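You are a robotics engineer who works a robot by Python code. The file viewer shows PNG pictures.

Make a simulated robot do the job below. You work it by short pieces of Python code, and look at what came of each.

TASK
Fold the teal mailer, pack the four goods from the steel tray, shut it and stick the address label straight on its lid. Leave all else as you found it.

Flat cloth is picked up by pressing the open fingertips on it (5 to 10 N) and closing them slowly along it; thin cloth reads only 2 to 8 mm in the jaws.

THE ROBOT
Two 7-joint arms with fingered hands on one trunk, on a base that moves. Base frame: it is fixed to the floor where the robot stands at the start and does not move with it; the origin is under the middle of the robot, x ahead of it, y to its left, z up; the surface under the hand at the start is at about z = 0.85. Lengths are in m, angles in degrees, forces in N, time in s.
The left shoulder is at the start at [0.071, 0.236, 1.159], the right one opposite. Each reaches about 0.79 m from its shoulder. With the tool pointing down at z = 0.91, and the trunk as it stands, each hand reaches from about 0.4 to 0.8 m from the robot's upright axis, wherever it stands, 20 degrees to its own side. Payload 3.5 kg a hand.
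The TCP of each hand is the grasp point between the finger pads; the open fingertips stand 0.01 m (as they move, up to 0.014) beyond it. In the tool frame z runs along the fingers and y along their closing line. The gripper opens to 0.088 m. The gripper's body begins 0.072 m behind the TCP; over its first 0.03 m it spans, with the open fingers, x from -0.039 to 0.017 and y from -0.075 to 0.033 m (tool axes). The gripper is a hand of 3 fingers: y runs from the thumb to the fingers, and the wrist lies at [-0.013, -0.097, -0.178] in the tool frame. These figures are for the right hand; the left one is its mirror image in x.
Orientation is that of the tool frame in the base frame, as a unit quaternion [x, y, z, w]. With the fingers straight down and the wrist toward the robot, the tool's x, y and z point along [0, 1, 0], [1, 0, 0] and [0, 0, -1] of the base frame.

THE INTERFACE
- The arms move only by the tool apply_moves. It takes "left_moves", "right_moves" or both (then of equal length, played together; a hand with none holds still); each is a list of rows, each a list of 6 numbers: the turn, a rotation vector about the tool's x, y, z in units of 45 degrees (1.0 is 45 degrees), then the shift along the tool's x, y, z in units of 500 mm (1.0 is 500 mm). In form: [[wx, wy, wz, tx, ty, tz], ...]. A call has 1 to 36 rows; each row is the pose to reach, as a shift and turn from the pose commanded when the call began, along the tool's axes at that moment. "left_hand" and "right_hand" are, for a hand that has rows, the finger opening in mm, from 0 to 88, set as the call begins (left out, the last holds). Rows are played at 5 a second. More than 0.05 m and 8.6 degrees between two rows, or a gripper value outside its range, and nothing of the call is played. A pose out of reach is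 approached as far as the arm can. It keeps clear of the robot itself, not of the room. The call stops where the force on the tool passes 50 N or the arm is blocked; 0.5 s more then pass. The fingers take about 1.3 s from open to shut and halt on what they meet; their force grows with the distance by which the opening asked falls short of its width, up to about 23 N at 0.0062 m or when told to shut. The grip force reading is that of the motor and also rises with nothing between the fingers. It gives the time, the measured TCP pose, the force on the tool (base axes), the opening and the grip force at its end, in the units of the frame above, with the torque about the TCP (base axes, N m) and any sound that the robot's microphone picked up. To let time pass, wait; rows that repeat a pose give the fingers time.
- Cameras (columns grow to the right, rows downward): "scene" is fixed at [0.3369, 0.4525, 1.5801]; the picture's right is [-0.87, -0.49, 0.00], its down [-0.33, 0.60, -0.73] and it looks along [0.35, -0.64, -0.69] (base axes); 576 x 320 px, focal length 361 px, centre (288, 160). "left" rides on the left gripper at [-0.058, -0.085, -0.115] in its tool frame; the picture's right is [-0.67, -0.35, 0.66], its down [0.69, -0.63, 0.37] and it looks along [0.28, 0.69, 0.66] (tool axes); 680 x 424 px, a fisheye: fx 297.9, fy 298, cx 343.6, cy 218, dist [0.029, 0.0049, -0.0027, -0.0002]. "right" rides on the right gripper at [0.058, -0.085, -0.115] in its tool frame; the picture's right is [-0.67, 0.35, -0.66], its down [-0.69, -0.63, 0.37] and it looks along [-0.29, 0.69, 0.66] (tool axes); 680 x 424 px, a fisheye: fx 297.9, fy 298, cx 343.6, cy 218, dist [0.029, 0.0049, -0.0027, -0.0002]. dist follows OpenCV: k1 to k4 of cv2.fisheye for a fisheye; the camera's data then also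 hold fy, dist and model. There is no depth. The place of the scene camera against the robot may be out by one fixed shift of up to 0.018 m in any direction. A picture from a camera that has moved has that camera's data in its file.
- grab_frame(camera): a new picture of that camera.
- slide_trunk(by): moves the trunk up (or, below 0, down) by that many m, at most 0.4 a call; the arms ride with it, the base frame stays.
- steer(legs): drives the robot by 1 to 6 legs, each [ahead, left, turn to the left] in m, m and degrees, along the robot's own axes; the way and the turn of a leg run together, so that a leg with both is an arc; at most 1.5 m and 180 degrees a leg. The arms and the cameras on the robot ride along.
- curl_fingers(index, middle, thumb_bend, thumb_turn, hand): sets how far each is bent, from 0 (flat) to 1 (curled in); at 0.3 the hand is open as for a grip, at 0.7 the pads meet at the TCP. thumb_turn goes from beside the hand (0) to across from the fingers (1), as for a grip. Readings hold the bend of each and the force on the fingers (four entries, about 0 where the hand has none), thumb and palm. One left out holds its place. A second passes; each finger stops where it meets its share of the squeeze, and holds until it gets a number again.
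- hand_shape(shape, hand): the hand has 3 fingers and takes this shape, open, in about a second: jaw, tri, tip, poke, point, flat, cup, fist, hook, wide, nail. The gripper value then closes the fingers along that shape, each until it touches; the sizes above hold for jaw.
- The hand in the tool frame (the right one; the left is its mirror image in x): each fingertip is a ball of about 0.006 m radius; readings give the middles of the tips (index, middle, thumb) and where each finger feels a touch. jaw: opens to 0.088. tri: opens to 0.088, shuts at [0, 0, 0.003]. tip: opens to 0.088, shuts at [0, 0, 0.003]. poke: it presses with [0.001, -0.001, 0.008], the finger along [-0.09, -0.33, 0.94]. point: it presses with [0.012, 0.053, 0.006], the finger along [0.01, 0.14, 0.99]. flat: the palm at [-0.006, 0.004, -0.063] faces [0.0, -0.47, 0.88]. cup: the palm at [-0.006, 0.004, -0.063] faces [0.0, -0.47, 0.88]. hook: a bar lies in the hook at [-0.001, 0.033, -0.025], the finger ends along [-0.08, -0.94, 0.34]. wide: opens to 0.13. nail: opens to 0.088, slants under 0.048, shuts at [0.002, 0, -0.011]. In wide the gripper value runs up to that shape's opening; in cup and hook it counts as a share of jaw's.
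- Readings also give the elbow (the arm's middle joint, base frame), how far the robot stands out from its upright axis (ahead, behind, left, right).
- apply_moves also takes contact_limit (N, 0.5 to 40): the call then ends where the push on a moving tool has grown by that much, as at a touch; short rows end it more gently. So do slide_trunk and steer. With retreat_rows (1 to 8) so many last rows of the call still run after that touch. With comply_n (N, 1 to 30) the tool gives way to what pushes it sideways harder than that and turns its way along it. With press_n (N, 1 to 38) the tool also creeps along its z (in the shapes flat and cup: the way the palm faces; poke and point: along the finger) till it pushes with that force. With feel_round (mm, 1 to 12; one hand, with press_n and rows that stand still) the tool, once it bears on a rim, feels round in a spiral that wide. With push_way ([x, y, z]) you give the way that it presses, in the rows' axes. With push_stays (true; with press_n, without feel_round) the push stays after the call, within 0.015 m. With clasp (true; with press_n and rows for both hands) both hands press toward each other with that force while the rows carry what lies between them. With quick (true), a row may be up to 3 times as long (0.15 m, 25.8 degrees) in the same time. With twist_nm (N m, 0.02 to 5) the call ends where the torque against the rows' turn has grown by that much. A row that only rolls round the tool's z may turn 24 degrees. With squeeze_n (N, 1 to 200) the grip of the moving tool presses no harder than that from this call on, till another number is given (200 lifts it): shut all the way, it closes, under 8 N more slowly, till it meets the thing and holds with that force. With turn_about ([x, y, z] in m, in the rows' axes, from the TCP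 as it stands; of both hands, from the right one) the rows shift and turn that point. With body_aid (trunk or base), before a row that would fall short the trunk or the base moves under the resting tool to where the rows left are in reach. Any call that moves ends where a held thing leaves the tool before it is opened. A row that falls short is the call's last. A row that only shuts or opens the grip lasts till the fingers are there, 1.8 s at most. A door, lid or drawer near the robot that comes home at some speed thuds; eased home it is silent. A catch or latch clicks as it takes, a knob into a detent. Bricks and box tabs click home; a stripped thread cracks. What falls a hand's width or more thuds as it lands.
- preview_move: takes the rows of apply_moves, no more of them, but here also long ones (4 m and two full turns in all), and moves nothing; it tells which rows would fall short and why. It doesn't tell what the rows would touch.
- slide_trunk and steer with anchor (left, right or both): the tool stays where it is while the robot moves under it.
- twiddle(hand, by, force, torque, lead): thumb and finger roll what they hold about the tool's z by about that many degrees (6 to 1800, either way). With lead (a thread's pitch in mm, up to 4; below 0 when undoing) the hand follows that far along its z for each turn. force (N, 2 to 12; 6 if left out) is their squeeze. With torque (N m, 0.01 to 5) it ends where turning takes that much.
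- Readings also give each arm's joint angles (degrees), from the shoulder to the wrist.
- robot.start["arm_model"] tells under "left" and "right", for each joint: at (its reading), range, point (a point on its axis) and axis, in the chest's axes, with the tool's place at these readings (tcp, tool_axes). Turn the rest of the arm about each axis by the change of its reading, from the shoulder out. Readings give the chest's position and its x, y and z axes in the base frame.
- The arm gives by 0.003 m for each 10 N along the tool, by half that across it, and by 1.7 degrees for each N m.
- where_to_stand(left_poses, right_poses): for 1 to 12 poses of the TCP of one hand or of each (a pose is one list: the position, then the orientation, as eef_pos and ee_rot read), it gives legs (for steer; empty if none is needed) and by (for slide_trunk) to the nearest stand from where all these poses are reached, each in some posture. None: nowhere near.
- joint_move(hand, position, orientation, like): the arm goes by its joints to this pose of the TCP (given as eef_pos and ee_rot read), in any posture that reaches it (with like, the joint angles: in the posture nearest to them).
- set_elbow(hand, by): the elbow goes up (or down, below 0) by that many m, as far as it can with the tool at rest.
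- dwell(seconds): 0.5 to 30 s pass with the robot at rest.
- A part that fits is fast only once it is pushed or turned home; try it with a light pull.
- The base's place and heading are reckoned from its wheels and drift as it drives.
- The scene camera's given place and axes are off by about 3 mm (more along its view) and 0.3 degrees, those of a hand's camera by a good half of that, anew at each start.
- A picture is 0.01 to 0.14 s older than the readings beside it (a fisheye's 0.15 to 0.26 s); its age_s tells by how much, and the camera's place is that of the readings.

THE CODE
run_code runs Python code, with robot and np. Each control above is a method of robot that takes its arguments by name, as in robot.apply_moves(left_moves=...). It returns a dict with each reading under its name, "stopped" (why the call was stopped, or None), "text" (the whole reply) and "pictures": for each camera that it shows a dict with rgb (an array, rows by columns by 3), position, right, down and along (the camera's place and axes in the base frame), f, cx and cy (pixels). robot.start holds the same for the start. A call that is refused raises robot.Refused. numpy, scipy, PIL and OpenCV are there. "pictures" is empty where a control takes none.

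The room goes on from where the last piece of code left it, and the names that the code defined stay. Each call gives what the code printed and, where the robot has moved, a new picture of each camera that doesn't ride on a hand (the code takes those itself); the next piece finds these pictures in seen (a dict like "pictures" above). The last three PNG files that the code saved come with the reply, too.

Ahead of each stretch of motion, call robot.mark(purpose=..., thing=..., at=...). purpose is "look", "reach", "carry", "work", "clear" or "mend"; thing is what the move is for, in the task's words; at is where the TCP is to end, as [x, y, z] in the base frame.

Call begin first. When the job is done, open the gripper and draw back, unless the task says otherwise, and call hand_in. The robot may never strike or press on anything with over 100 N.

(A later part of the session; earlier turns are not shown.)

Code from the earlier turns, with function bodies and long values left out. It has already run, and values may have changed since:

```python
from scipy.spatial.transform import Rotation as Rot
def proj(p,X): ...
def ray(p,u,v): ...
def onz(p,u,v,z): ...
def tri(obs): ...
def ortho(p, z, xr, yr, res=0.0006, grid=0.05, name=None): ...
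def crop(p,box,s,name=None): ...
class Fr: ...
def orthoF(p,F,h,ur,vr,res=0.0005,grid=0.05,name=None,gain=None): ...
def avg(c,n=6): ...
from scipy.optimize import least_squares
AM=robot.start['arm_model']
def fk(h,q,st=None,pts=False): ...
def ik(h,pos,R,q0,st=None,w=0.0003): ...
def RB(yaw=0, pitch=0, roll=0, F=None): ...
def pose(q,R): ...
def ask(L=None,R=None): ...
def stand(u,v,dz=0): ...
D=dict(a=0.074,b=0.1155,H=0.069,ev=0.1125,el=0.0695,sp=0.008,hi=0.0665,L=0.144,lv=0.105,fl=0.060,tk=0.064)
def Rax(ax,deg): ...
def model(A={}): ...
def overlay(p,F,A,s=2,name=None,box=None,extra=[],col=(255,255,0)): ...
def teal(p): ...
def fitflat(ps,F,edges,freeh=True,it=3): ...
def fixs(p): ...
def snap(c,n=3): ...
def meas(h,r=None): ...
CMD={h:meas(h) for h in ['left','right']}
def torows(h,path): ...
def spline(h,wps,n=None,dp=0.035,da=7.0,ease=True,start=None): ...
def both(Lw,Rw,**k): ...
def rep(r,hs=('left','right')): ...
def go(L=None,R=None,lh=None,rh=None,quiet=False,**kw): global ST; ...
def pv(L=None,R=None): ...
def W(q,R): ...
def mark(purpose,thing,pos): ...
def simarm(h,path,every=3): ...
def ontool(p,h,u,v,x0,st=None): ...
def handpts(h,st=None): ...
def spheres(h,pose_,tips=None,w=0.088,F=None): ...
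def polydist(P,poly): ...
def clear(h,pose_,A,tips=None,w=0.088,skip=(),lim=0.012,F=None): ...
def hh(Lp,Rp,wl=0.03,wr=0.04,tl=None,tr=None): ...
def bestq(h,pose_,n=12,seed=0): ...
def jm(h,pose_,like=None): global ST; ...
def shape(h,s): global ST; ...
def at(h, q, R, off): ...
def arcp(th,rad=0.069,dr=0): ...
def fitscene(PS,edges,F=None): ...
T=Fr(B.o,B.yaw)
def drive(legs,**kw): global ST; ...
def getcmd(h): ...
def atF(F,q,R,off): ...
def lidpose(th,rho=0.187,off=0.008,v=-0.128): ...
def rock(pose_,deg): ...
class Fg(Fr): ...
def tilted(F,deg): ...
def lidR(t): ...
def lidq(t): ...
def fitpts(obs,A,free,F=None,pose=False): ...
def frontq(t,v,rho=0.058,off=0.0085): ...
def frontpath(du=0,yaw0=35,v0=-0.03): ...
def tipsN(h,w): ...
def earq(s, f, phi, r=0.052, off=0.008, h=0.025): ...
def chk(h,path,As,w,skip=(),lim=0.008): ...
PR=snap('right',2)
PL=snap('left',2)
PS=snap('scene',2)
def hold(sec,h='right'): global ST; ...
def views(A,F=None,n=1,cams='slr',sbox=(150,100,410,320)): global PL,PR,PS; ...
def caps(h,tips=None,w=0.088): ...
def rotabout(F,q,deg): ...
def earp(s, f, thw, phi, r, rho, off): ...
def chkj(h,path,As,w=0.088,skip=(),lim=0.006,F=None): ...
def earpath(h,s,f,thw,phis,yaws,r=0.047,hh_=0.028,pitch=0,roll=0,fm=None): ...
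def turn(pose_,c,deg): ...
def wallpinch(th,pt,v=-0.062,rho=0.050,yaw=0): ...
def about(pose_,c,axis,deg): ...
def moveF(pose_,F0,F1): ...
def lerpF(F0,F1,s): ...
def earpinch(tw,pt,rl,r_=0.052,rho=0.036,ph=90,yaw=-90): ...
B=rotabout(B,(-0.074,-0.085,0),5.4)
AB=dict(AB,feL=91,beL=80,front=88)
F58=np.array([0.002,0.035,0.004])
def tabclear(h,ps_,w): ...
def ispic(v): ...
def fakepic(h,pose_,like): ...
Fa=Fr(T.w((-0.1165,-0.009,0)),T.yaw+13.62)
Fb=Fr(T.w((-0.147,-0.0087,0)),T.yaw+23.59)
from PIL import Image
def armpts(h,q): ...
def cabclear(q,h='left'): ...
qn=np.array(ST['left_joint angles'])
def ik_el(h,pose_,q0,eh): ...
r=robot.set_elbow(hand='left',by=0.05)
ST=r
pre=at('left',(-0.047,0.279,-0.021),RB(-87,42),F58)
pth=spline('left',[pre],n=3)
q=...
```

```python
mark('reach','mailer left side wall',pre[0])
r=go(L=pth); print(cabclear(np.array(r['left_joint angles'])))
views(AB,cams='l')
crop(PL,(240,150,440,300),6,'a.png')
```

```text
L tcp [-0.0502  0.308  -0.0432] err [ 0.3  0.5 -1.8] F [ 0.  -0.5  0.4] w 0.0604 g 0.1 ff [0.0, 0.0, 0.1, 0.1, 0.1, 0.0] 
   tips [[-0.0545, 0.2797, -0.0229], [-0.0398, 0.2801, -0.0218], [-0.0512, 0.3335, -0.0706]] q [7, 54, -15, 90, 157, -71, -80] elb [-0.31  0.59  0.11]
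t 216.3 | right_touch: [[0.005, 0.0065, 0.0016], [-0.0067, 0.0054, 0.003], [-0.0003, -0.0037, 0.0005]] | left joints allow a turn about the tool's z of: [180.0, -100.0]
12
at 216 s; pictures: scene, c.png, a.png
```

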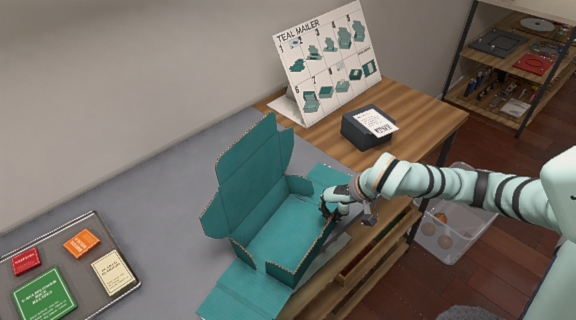

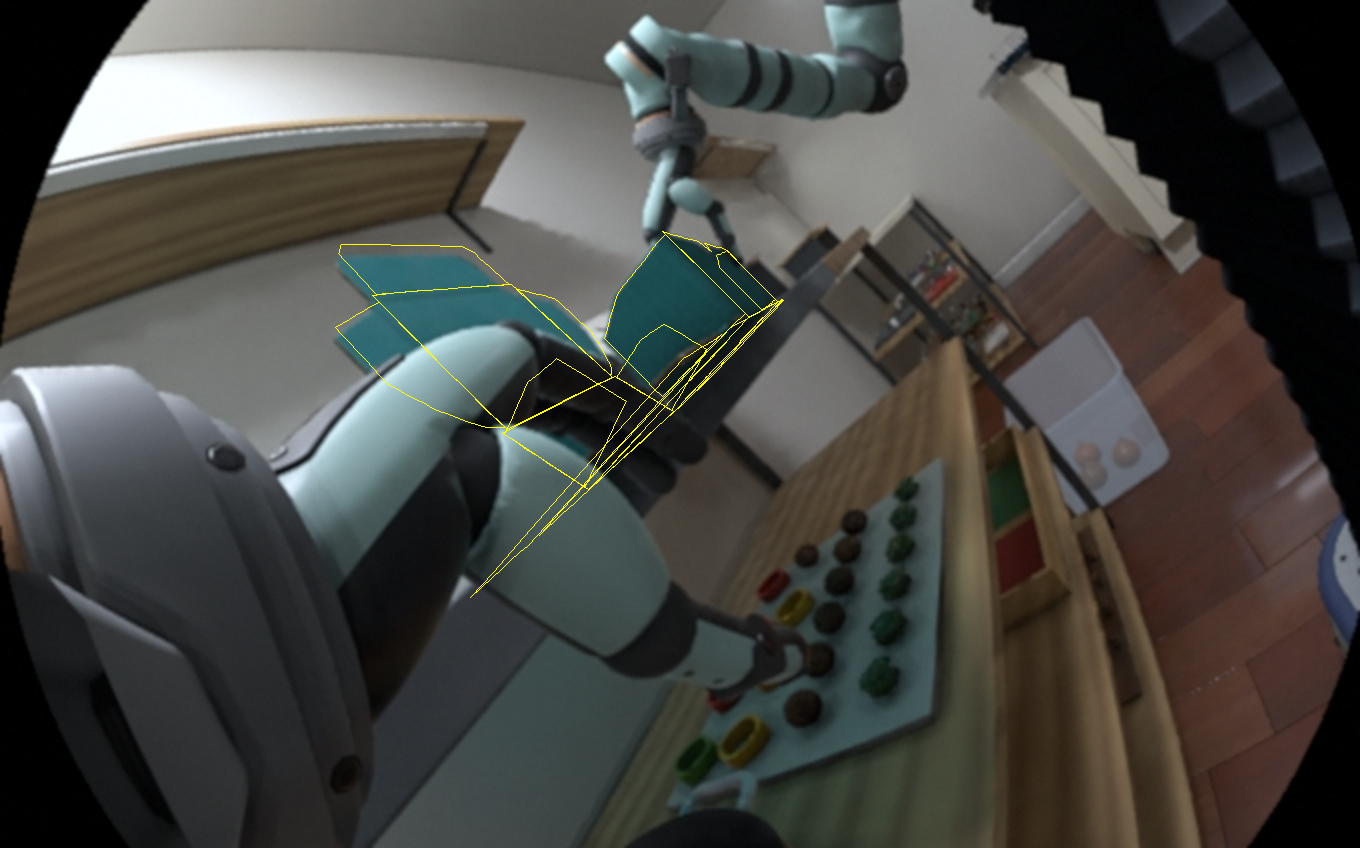

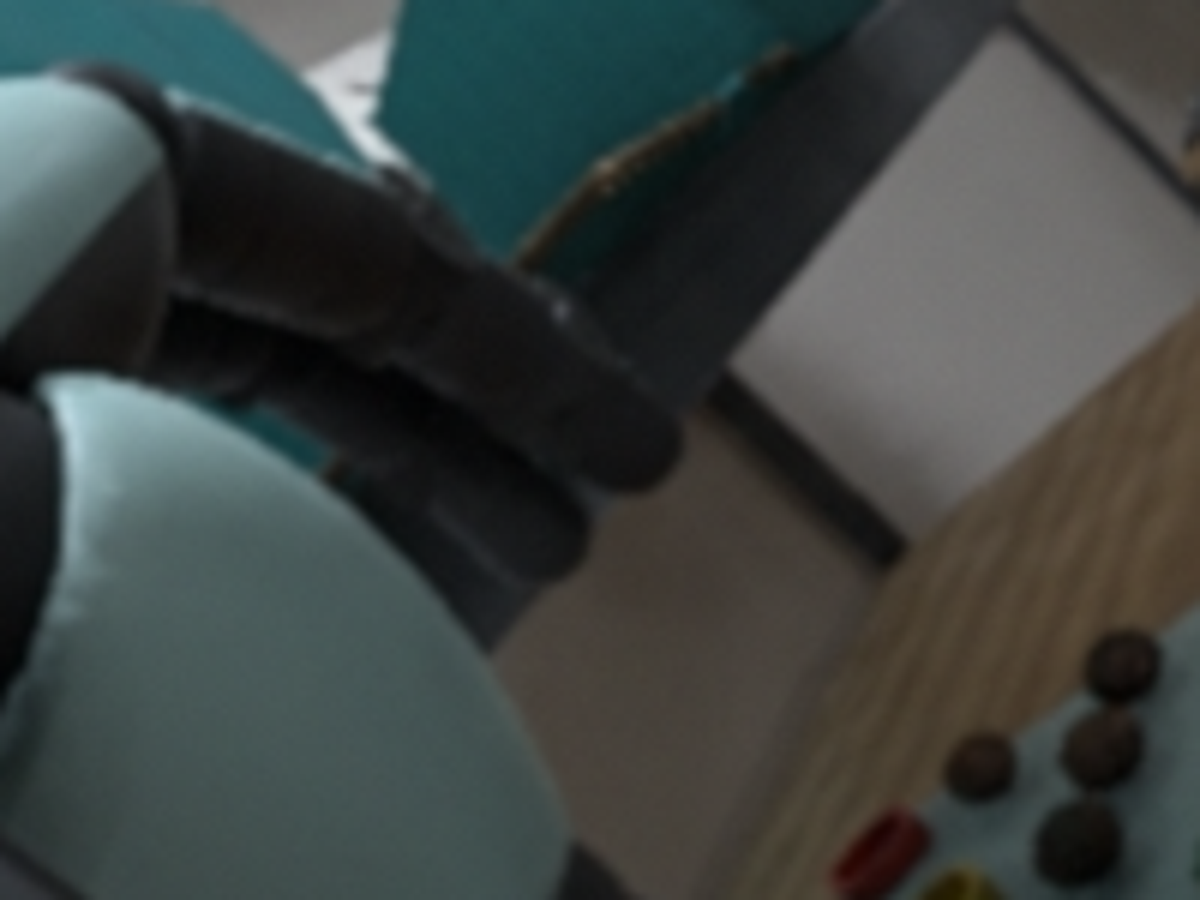

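```python
HK=np.array([0.002,0.0485,-0.017])
def sp(s,u,dl,h_): return (u,s*(D['b']+dl),h_)
def hookpath(hand,s,u,yaw):
    m=[-s,1,1] if False else [1 if hand=='left' else -1,1,1]
    out=[]
    for psi,r_,pt in [(1,0.150,42),(3,0.144,43),(9,0.1435,46),(17,0.142,50),(26,0.139,52)]:
        t=np.radians(psi); out.append(at(hand,sp(s,u,r_*np.cos(t),r_*np.sin(t)),RB(yaw,pt),HK*m))
    for dl,h_,pt in [(0.102,0.061,52),(0.083,0.084,52),(0.053,0.103,52)]:
        out.append(at(hand,sp(s,u,dl,h_),RB(yaw,pt),F58*m))
    return out
hp=hookpath('left',1,-0.046,-88)
q=np.array(ST['left_joint angles'],float)
for p_ in hp:
    q,e,a=ik('left',p_[0],p_[1],q,ST); print(B.l(p_[0]+p_[1]@F58).round(3),q.round(0),cabclear(q),tabclear('left',p_,0.058))
r=pv(L=hp)
```

```text
[-0.046  0.261 -0.022] [ 10.  53. -18.  89. 155. -70. -79.] 12 (np.float64(0.024), 'f1b')
[-0.046  0.255 -0.017] [ 10.  52. -18.  90. 155. -70. -79.] 12 (np.float64(0.023), 'f1b')
[-0.046  0.252 -0.002] [ 10.  51. -16.  91. 158. -70. -79.] 11 (np.float64(0.022), 'f1tip')
[-0.046  0.244  0.018] [  9.  50. -15.  92. 160. -71. -79.] 10 (np.float64(0.027), 'f1tip')
[-0.046  0.232  0.037] [ 10.  50. -15.  95. 160. -69. -78.] 14 (np.float64(0.031), 'wrist')
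[-0.046  0.218  0.061] [ 11.  51. -15.  99. 158. -64. -76.] 26 (np.float64(0.036), 'thtip')
[-0.046  0.199  0.084] [ 13.  52. -16. 103. 155. -59. -73.] 33 (np.float64(0.042), 'thtip')
[-0.046  0.169  0.103] [ 17.  52. -19. 107. 150. -52. -70.] 35 (np.float64(0.053), 'thtip')
preview: every row is in reach
left fingertips at the last pose, as now bent (base frame): [[0.527, 0.19, 0.955], [0.541, 0.191, 0.955], [0.533, 0.235, 0.899]]
at 216 s; pictures: scene
```

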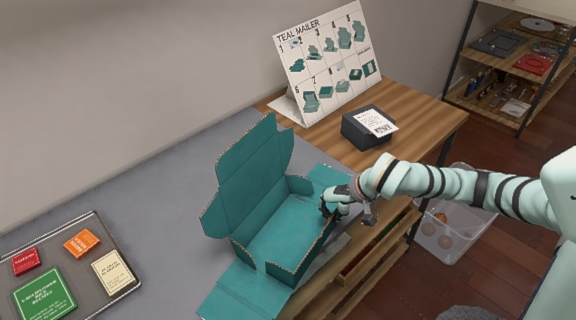

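```python
mark('work','mailer left side wall',hp[-1][0])
r=go(L=hp[:5]); print(cabclear(np.array(r['left_joint angles'])),np.array(r['right_force'])@B.R)
views(dict(AB,sL=19,iL=15),cams='sl')
```

```text
L tcp [-0.0502  0.2583  0.011 ] err [-1.6  1.4 -1.2] F [-0.7  0.5 -0.4] w 0.0605 g 0.0 ff [0.0, 1.0, 0.1, 0.0, 0.0, 0.0] 
   tips [[-0.0551, 0.2339, 0.0358], [-0.0404, 0.2342, 0.0369], [-0.0506, 0.2787, -0.0204]] q [7, 40, -4, 95, 150, -78, -66] elb [-0.32  0.55  0.06]
t 217.8 | left_touch: [-, [0.0083, 0.0544, -0.0234], -] | right_touch: [[0.0055, 0.0067, 0.0031], [-0.0056, 0.0057, 0.0035], [0.0004, -0.0037, 0.0004]] | left joints allow a turn about the tool's z of: [190.0, -60.0]
-12 [ 0.02771484 -0.59935956 11.5       ]
at 218 s; pictures: scene, a.png, c.png
```

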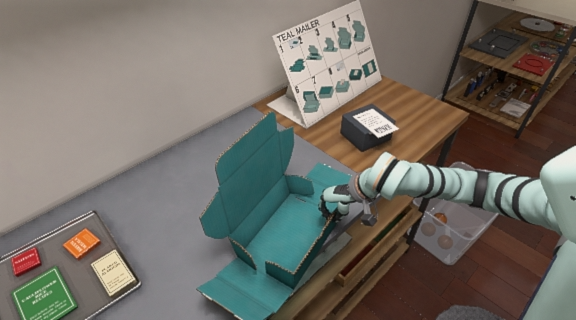

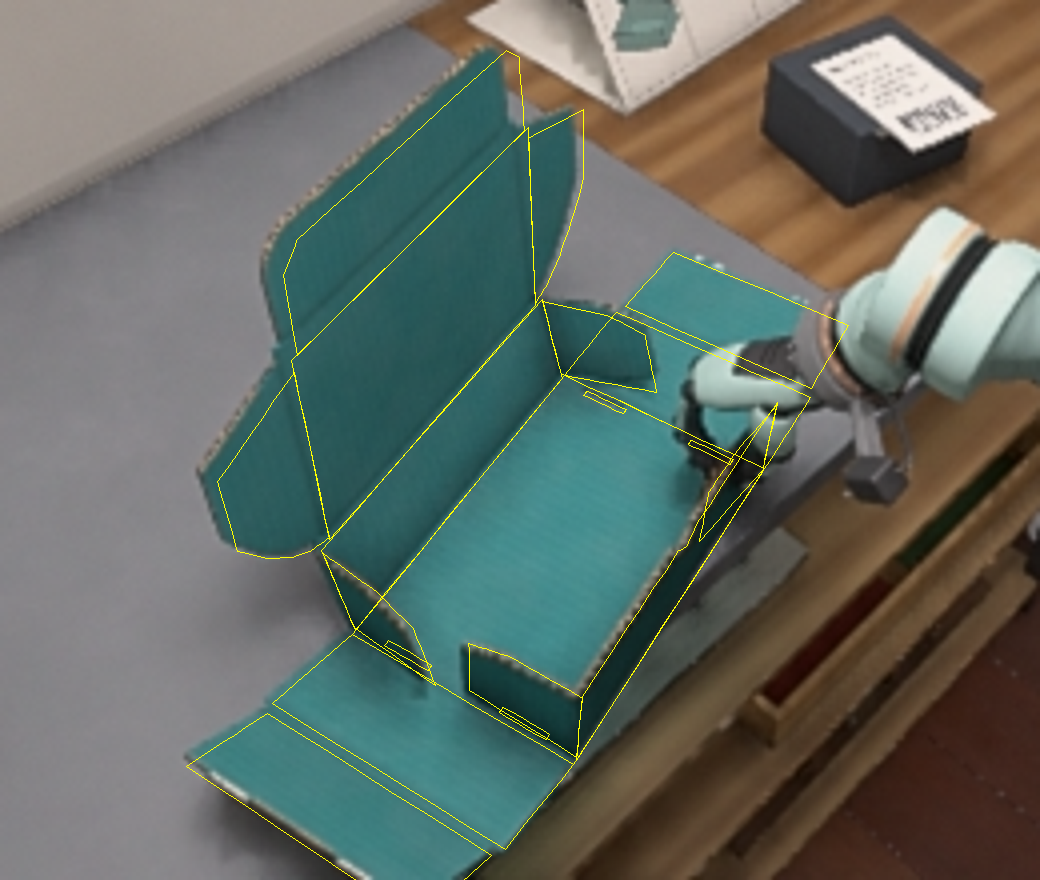

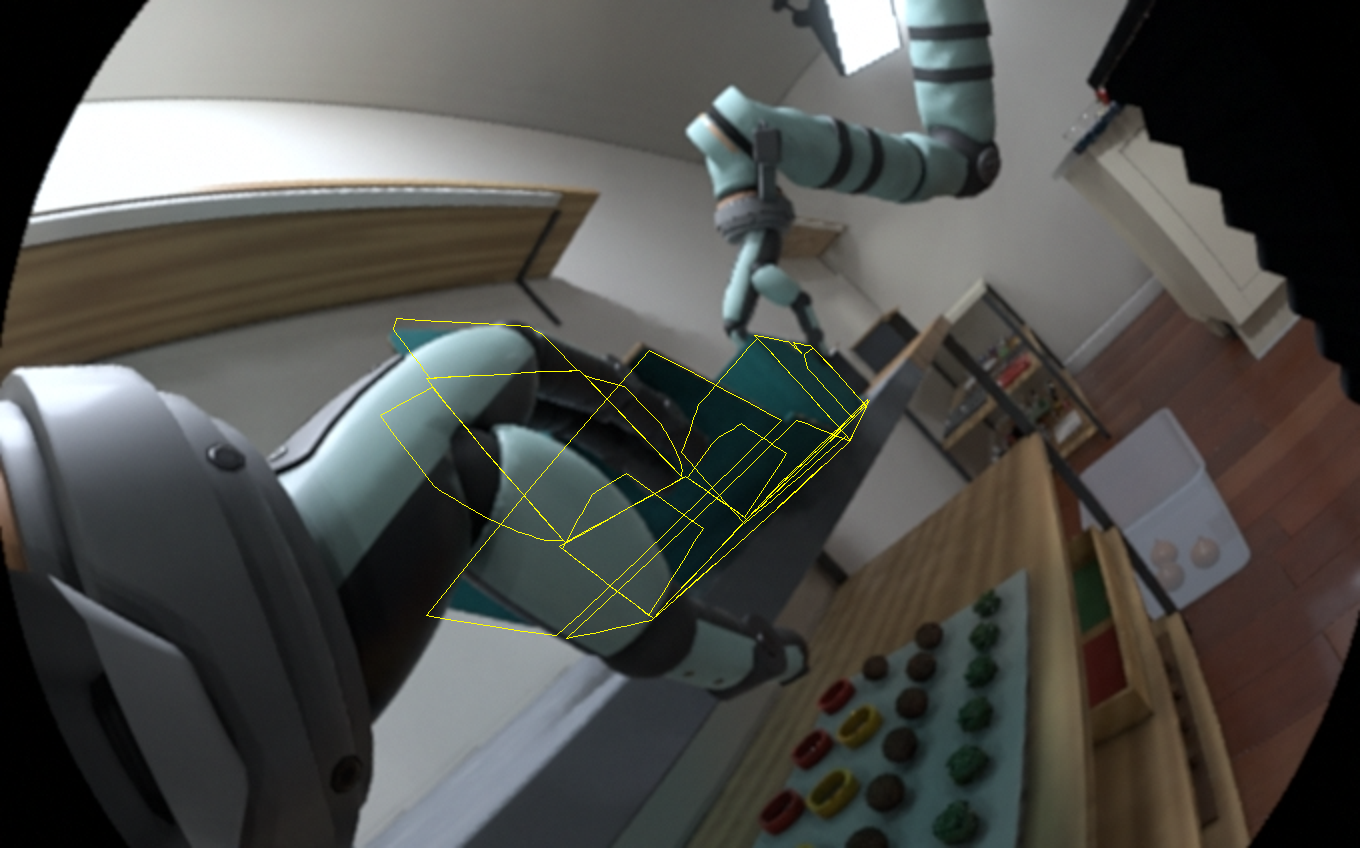

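```python
r=robot.set_elbow(hand='left',by=0.045); ST=r; print(np.round(r['left_joint angles']),cabclear(np.array(r['left_joint angles'])),r['stopped'])
hp2=[at('left',sp(1,u_,dl,h_),RB(-88,pt),F58) for u_,dl,h_,pt in [(-0.046,0.102,0.061,49),(-0.045,0.083,0.084,47),(-0.044,0.053,0.103,46),(-0.043,0.024,0.112,46)]]
r=go(L=hp2); print(cabclear(np.array(r['left_joint angles'])),np.array(r['right_force'])@B.R)
views(dict(AB,sL=60,iL=52))
```

```text
[ 10.  53. -18.  95. 164. -67. -82.] 20 None
L tcp [-0.0456  0.1678  0.0894] err [ 0.3  1.2 -0.2] F [ 0.4  0.9 -0.2] w 0.0607 g 0.1 ff [0.6, 0.2, 0.0, 0.0, 0.1, 0.0] 
   tips [[-0.0499, 0.1413, 0.1111], [-0.0354, 0.1404, 0.1124], [-0.0461, 0.1914, 0.0603]] q [22, 52, -20, 111, 135, -49, -55] elb [-0.25  0.56  0.12]
t 219.9 | left_touch: [[-0.0081, 0.0371, 0.0098], -, -] | right_touch: [[0.0043, 0.0057, 0.0019], [-0.0095, 0.0043, 0.0014], [-0.0004, -0.0041, 0.0014]] | left joints allow a turn about the tool's z of: [220.0, -30.0]
39 [ 0.14897598  1.10806415 11.8       ]
at 220 s; pictures: scene, a.png, b.png, c.png
```

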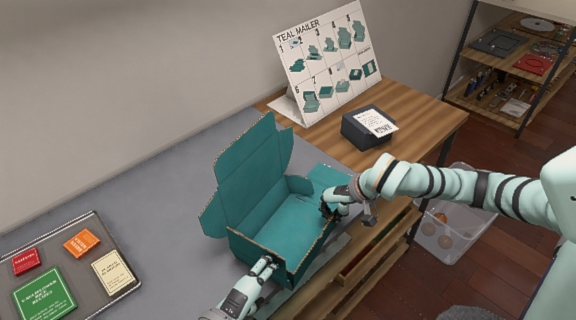

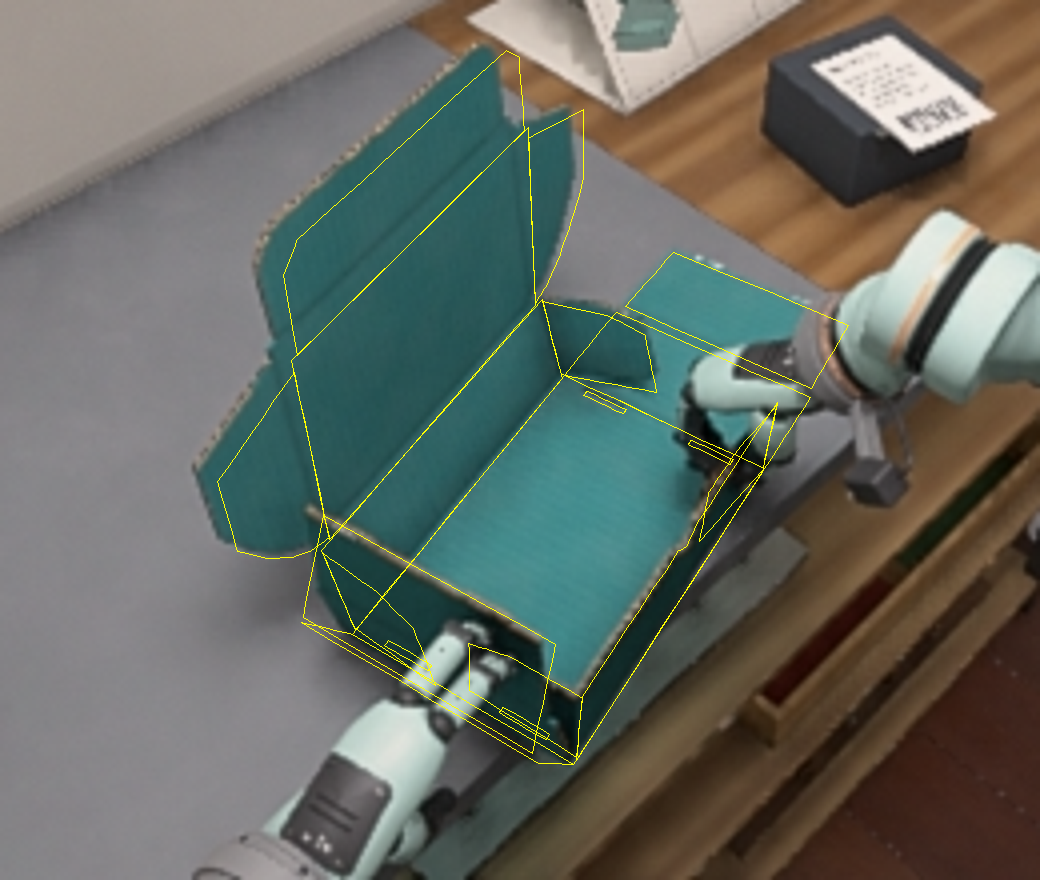

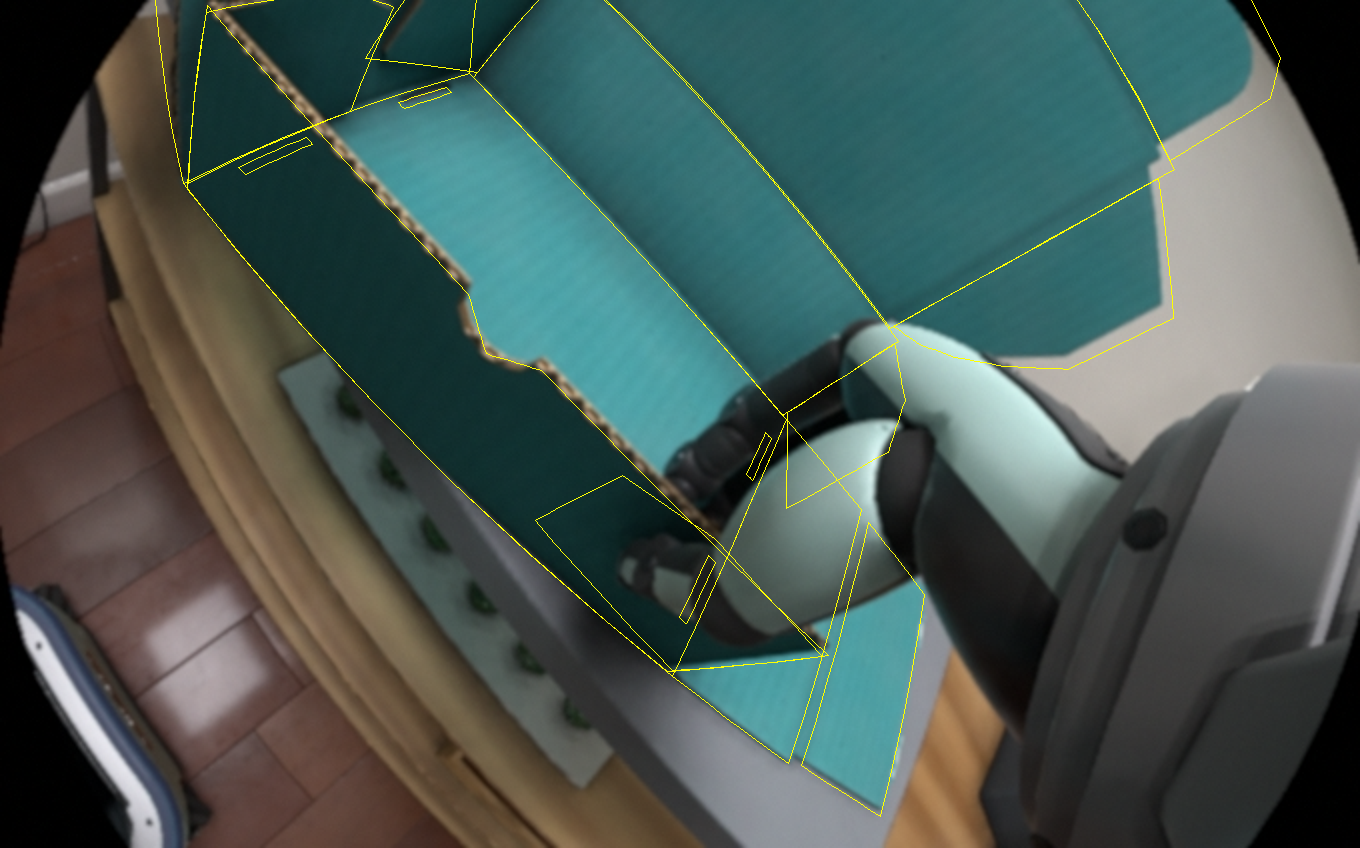

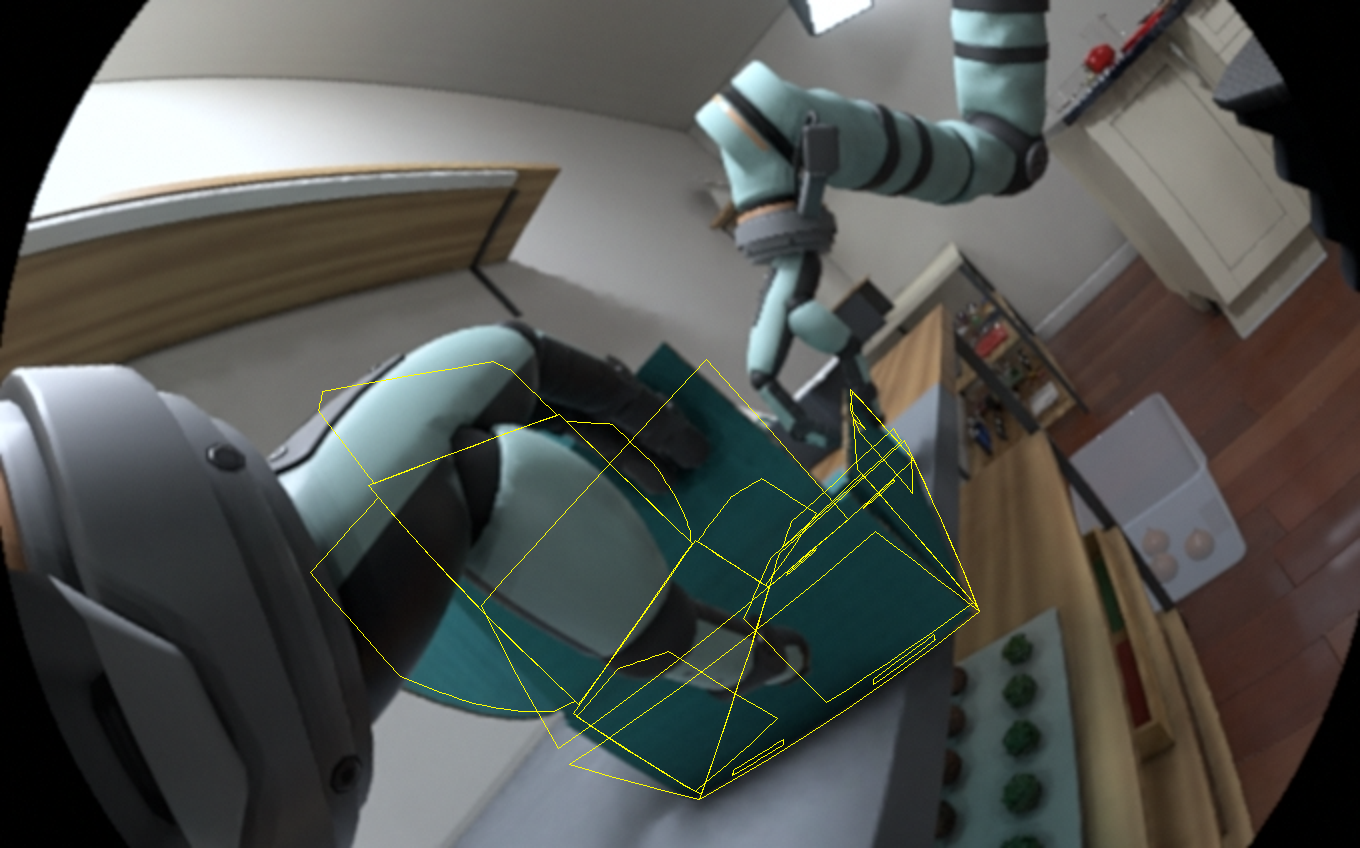

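```python
obs=[(PS,'iR',2,150+673/4,100+253/4),(PS,'back',0,150+561/4,100+375/4),(PS,'back',1,150+535/4,100+298/4),(PS,'flR',5,150+569/4,100+107/4),(PS,'flL',5,150+193/4,100+467/4),(PS,'flL',4,150+218/4,100+540/4),(PS,'iL',2,150+306/4,100+509/4),(PS,'iL',1,150+541/4,100+641/4),(PS,'front',5,150+579/4,100+697/4),
(PR,'front',4,469/2,283/2),(PR,'front',2,545/2,360/2),(PR,'iR',1,880/2,810/2),(PR,'front',0,668/2,668/2),(PR,'front',6,188/2,183/2),(PR,'front',5,216/2,8/2),(PR,'flR',5,1163/2,303/2),(PR,'back',3,470/2,72/2),(PR,'beL',1,386/2,55/2),
(PL,'iL',1,665/2,342/2),(PL,'sL',2,565/2,722/2),(PL,'sL',3,701/2,798/2),(PL,'sL',0,978/2,608/2)]
A2,F2=fitpts(obs,dict(AB,sL=73,iL=18),['front','back','lid','beL','sL','iL'],pose=True)
print(T.l(F2.o),F2.yaw-T.yaw)
rep(ST,['right'])
```

```text
{'front': np.float64(88.2), 'back': np.float64(72.7), 'lid': np.float64(12.1), 'beL': np.float64(85.7), 'sL': np.float64(78.3), 'iL': np.float64(9.2), 'du': np.float64(1.5), 'dv': np.float64(0.7), 'dyaw': np.float64(-0.3)} res mm [0. 0. 0. 2. 1. 1. 3. 1. 0. 2. 1. 2. 0. 0. 0. 0. 1. 1. 0. 1. 1. 1. 0. 3.
 1. 0. 1. 1. 1. 2. 1. 1. 3. 2. 0. 0. 0. 1. 4. 1. 2. 2. 1. 3.]
[-0.12182532 -0.00615132  0.        ] 13.353479206564426
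R tcp [-0.0702 -0.065   0.0478] err [ 0.8  0.  -0.8] F [ 0.1  1.1 11.8] w 0.0101 g 23.0 ff [8.3, 13.0, 0.0, 0.0, 21.4, 0.1] 
   tips [[-0.0602, -0.0612, 0.0457], [-0.0631, -0.0759, 0.0465], [-0.0769, -0.0646, 0.0478]] q [43, 36, -35, 122, 67, -114, 82] elb [-0.34 -0.28  0.11]
t 219.9 | left_touch: [[-0.0081, 0.0371, 0.0098], -, -] | right_touch: [[0.0043, 0.0057, 0.0019], [-0.0095, 0.0043, 0.0014], [-0.0004, -0.0041, 0.0014]] | left joints allow a turn about the tool's z of: [220.0, -30.0]
at 220 s; pictures: none, as the robot has not moved
```

```python
B=F2; AB=dict(A2)
def rollC(phi,d,off=0.0072):
    a=np.radians(90+phi/2); b=np.radians(90+phi)
    return np.array([0,0.068])+0.008*np.array([np.cos(a),np.sin(a)])+d*np.array([np.cos(b),np.sin(b)])+off*np.array([np.sin(b),-np.cos(b)])
def rollpose(hand,s,u,phi,d,L=0.0725,fm=None,maxp=46,td=0.0068,yaw=None):
    C=rollC(phi,d); dd=td-C[0]
    pt=min(maxp,np.degrees(np.arccos(min(1,dd/L))))
    fm=np.array([0.002*(1 if hand=='left' else -1),L/2-0.001,0.0036]) if fm is None else fm
    ps_=at(hand,sp(s,u,*C),RB(-s*90 if yaw is None else yaw,pt),fm)
    return ps_,C,pt
rp=[]
for ph,u_ in [(2,-0.042),(18,-0.041),(34,-0.04),(50,-0.039),(65,-0.038),(80,-0.037),(94,-0.036)]:
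    ps_,C,pt=rollpose('left',1,u_,ph,0.049); rp.append(ps_); print(ph,C.round(4),round(pt),'thumb',B.l(ps_[0]+ps_[1]@[0,-0.0373,0.0032]).round(4))
chkj('left',rp,[dict(AB,sL=90,iL=p) for p in (2,18,34,50,65,80,94)],w=0.06,lim=0.005)
r=go(L=rp[:4]); print(cabclear(np.array(r['left_joint angles'])),np.array(r['right_force'])@B.R)
views(dict(AB,sL=90,iL=50))
```

```text
2 [0.0053 0.1252] 46 thumb [-0.044   0.1715  0.0733]
18 [-0.0095  0.1247] 46 thumb [-0.043   0.1566  0.0728]
34 [-0.0238  0.1203] 46 thumb [-0.042   0.1424  0.0684]
50 [-0.0363  0.1123] 46 thumb [-0.041   0.1299  0.0604]
65 [-0.0457  0.102 ] 44 thumb [-0.04    0.1226  0.0522]
80 [-0.0521  0.0897] 36 thumb [-0.039   0.1226  0.0478]
94 [-0.0552  0.0772] 31 thumb [-0.038   0.1225  0.04  ]
left 0 {'iL/f0tip': 1, 'iL/f1tip': 1}
left 1 {'iL/f0tip': 1, 'iL/f1tip': 1}
left 2 {'iL/f0tip': 1, 'iL/f1tip': 1}
left 3 {'iL/f0tip': 1, 'iL/f1tip': 1}
left 4 {'feL/thtip': 4, 'sL/thtip': 1, 'iL/f0tip': 1, 'iL/f1tip': 1}
left 5 {'feL/thtip': 4, 'sL/thtip': 1, 'iL/f0tip': 1, 'iL/f1tip': 1}
left 6 {'feL/thtip': 4, 'sL/thtip': 0, 'iL/f0tip': 1, 'iL/f1tip': 1}
L tcp [-0.0404  0.1071  0.0901] err [0.6 0.8 0.7] F [-0.2  2.4  1.9] w 0.059 g 0.1 ff [0.1, 2.1, 0.0, 0.1, 0.1, 0.0] 
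   tips [[-0.0453, 0.0799, 0.1139], [-0.0316, 0.0817, 0.1125], [-0.0402, 0.1305, 0.0609]] q [30, 46, -27, 107, 129, -46, -51] elb [-0.22  0.52  0.11]
t 221.3 | left_touch: [-, [0.0067, 0.0331, 0.0101], -] | right_touch: [[0.0036, 0.0063, 0.0018], [-0.0115, 0.0044, 0.0012], [-0.0005, -0.0045, 0.0005]] | left joints allow a turn about the tool's z of: [210.0, -20.0]
32 [ 0.658248   0.8346913 11.5      ]
at 221 s; pictures: scene, a.png, b.png, c.png
```

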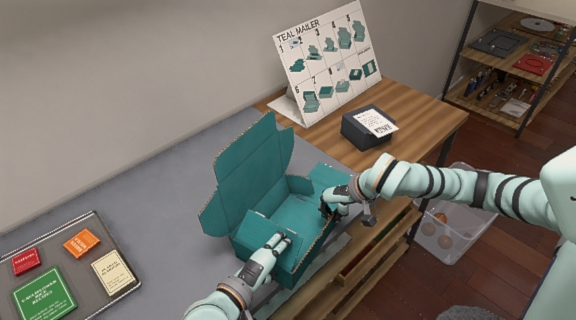

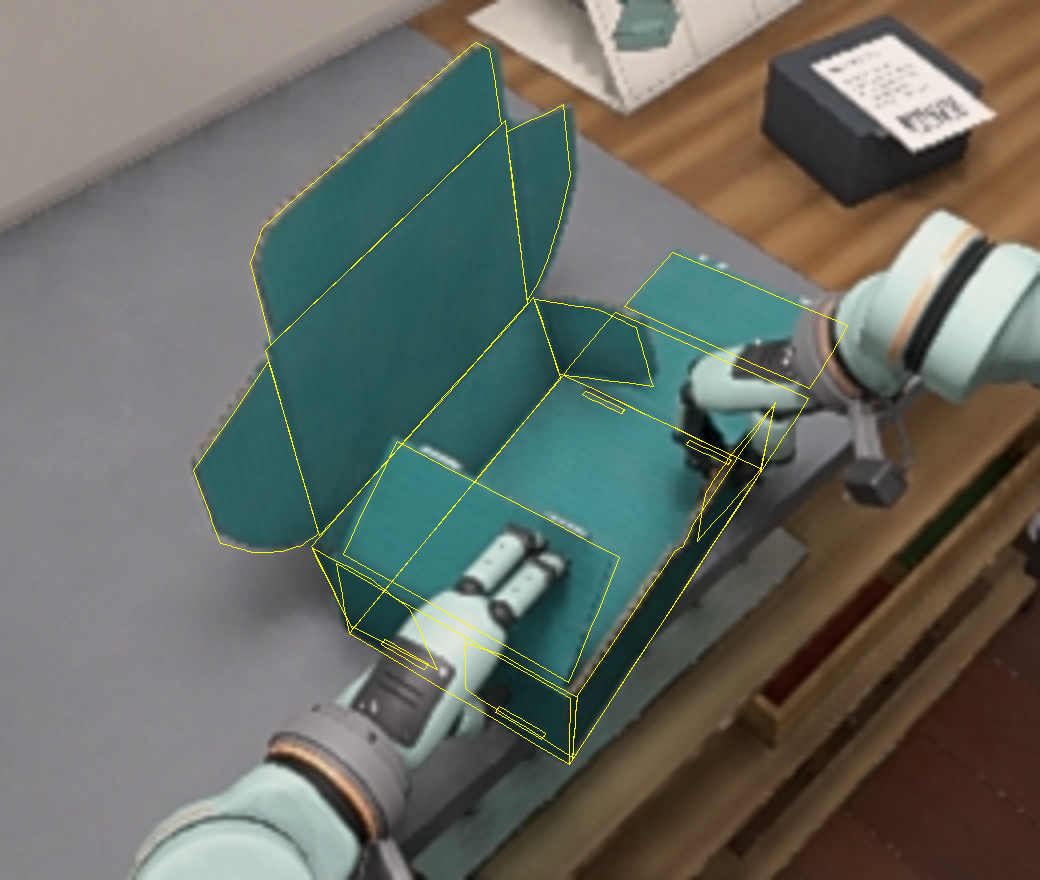

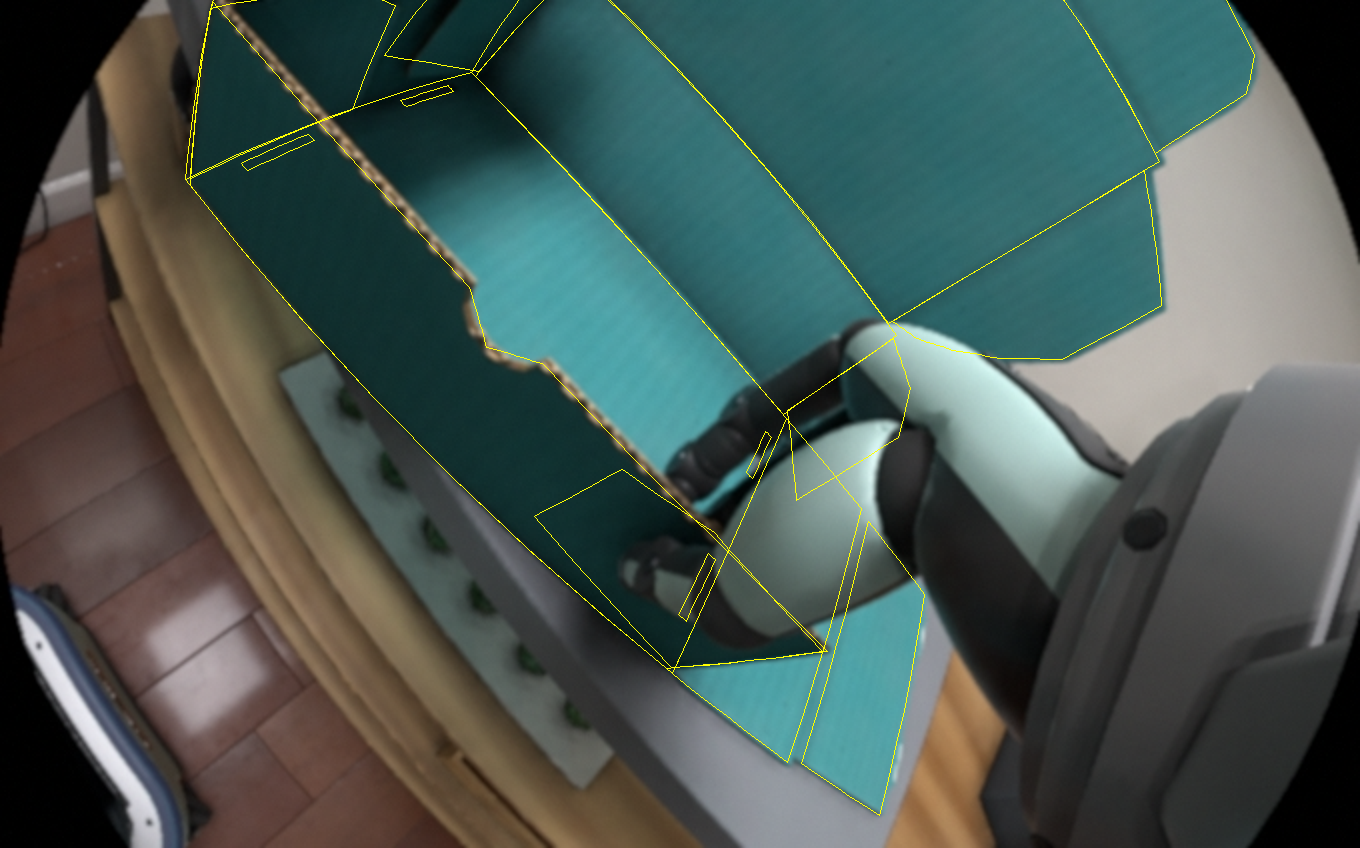

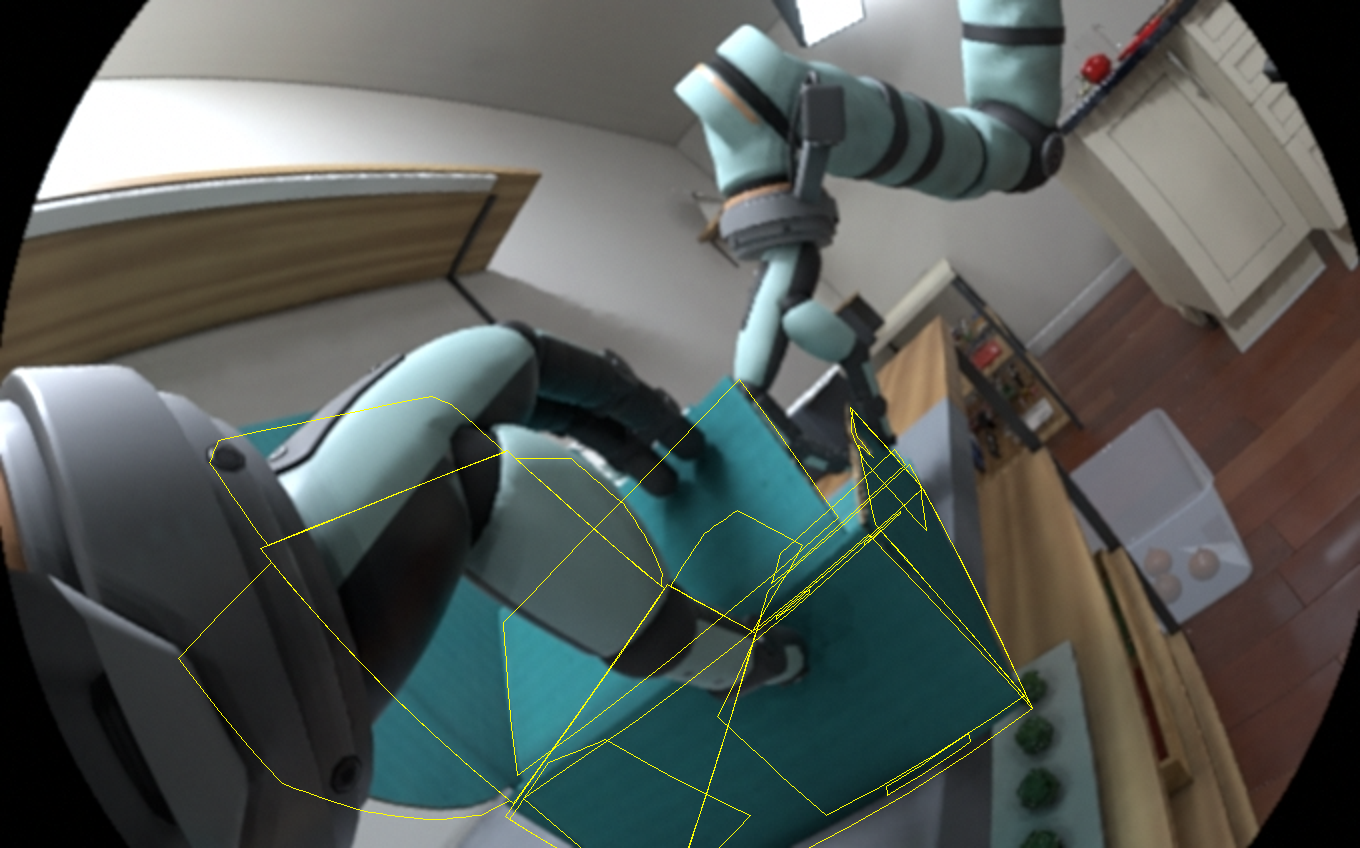

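```python
for ph,u_,d_ in [(108,-0.035,0.050)]:
    ps_,C,pt=rollpose('left',1,u_,ph,d_); rp.append(ps_); print(ph,C.round(4),round(pt),'thumb',B.l(ps_[0]+ps_[1]@[0,-0.0373,0.0032]).round(4))
r=go(L=rp[4:]); print(cabclear(np.array(r['left_joint angles'])),np.array(r['right_force'])@B.R)
views(dict(AB,sL=90,iL=108))
```

```text
108 [-0.0562  0.0641] 30 thumb [-0.037   0.1225  0.0286]
L tcp [-0.0384  0.093   0.0548] err [-1.4  1.3  5. ] F [-0.3  5.5 11.9] w 0.0568 g 4.5 ff [7.7, 1.4, 0.1, 0.1, 4.4, 0.1] 
   tips [[-0.0434, 0.0622, 0.069], [-0.028, 0.0601, 0.0706], [-0.0378, 0.1211, 0.0357]] q [43, 51, -43, 106, 112, -44, -33] elb [-0.17  0.51  0.15]
t 222.6 | left_touch: [[-0.0046, 0.0315, 0.0067], [0.0105, 0.0329, 0.0081], [-0.0002, -0.03, 0.0054]] | right_touch: [[0.0035, 0.007, 0.0023], [-0.0108, 0.0043, 0.0009], [-0.0015, -0.0044, 0.0015]] | left joints allow a turn about the tool's z of: [220.0, -10.0]
90 [ 2.88600899  0.3477817  12.5       ]
at 223 s; pictures: scene, a.png, b.png, c.png
```

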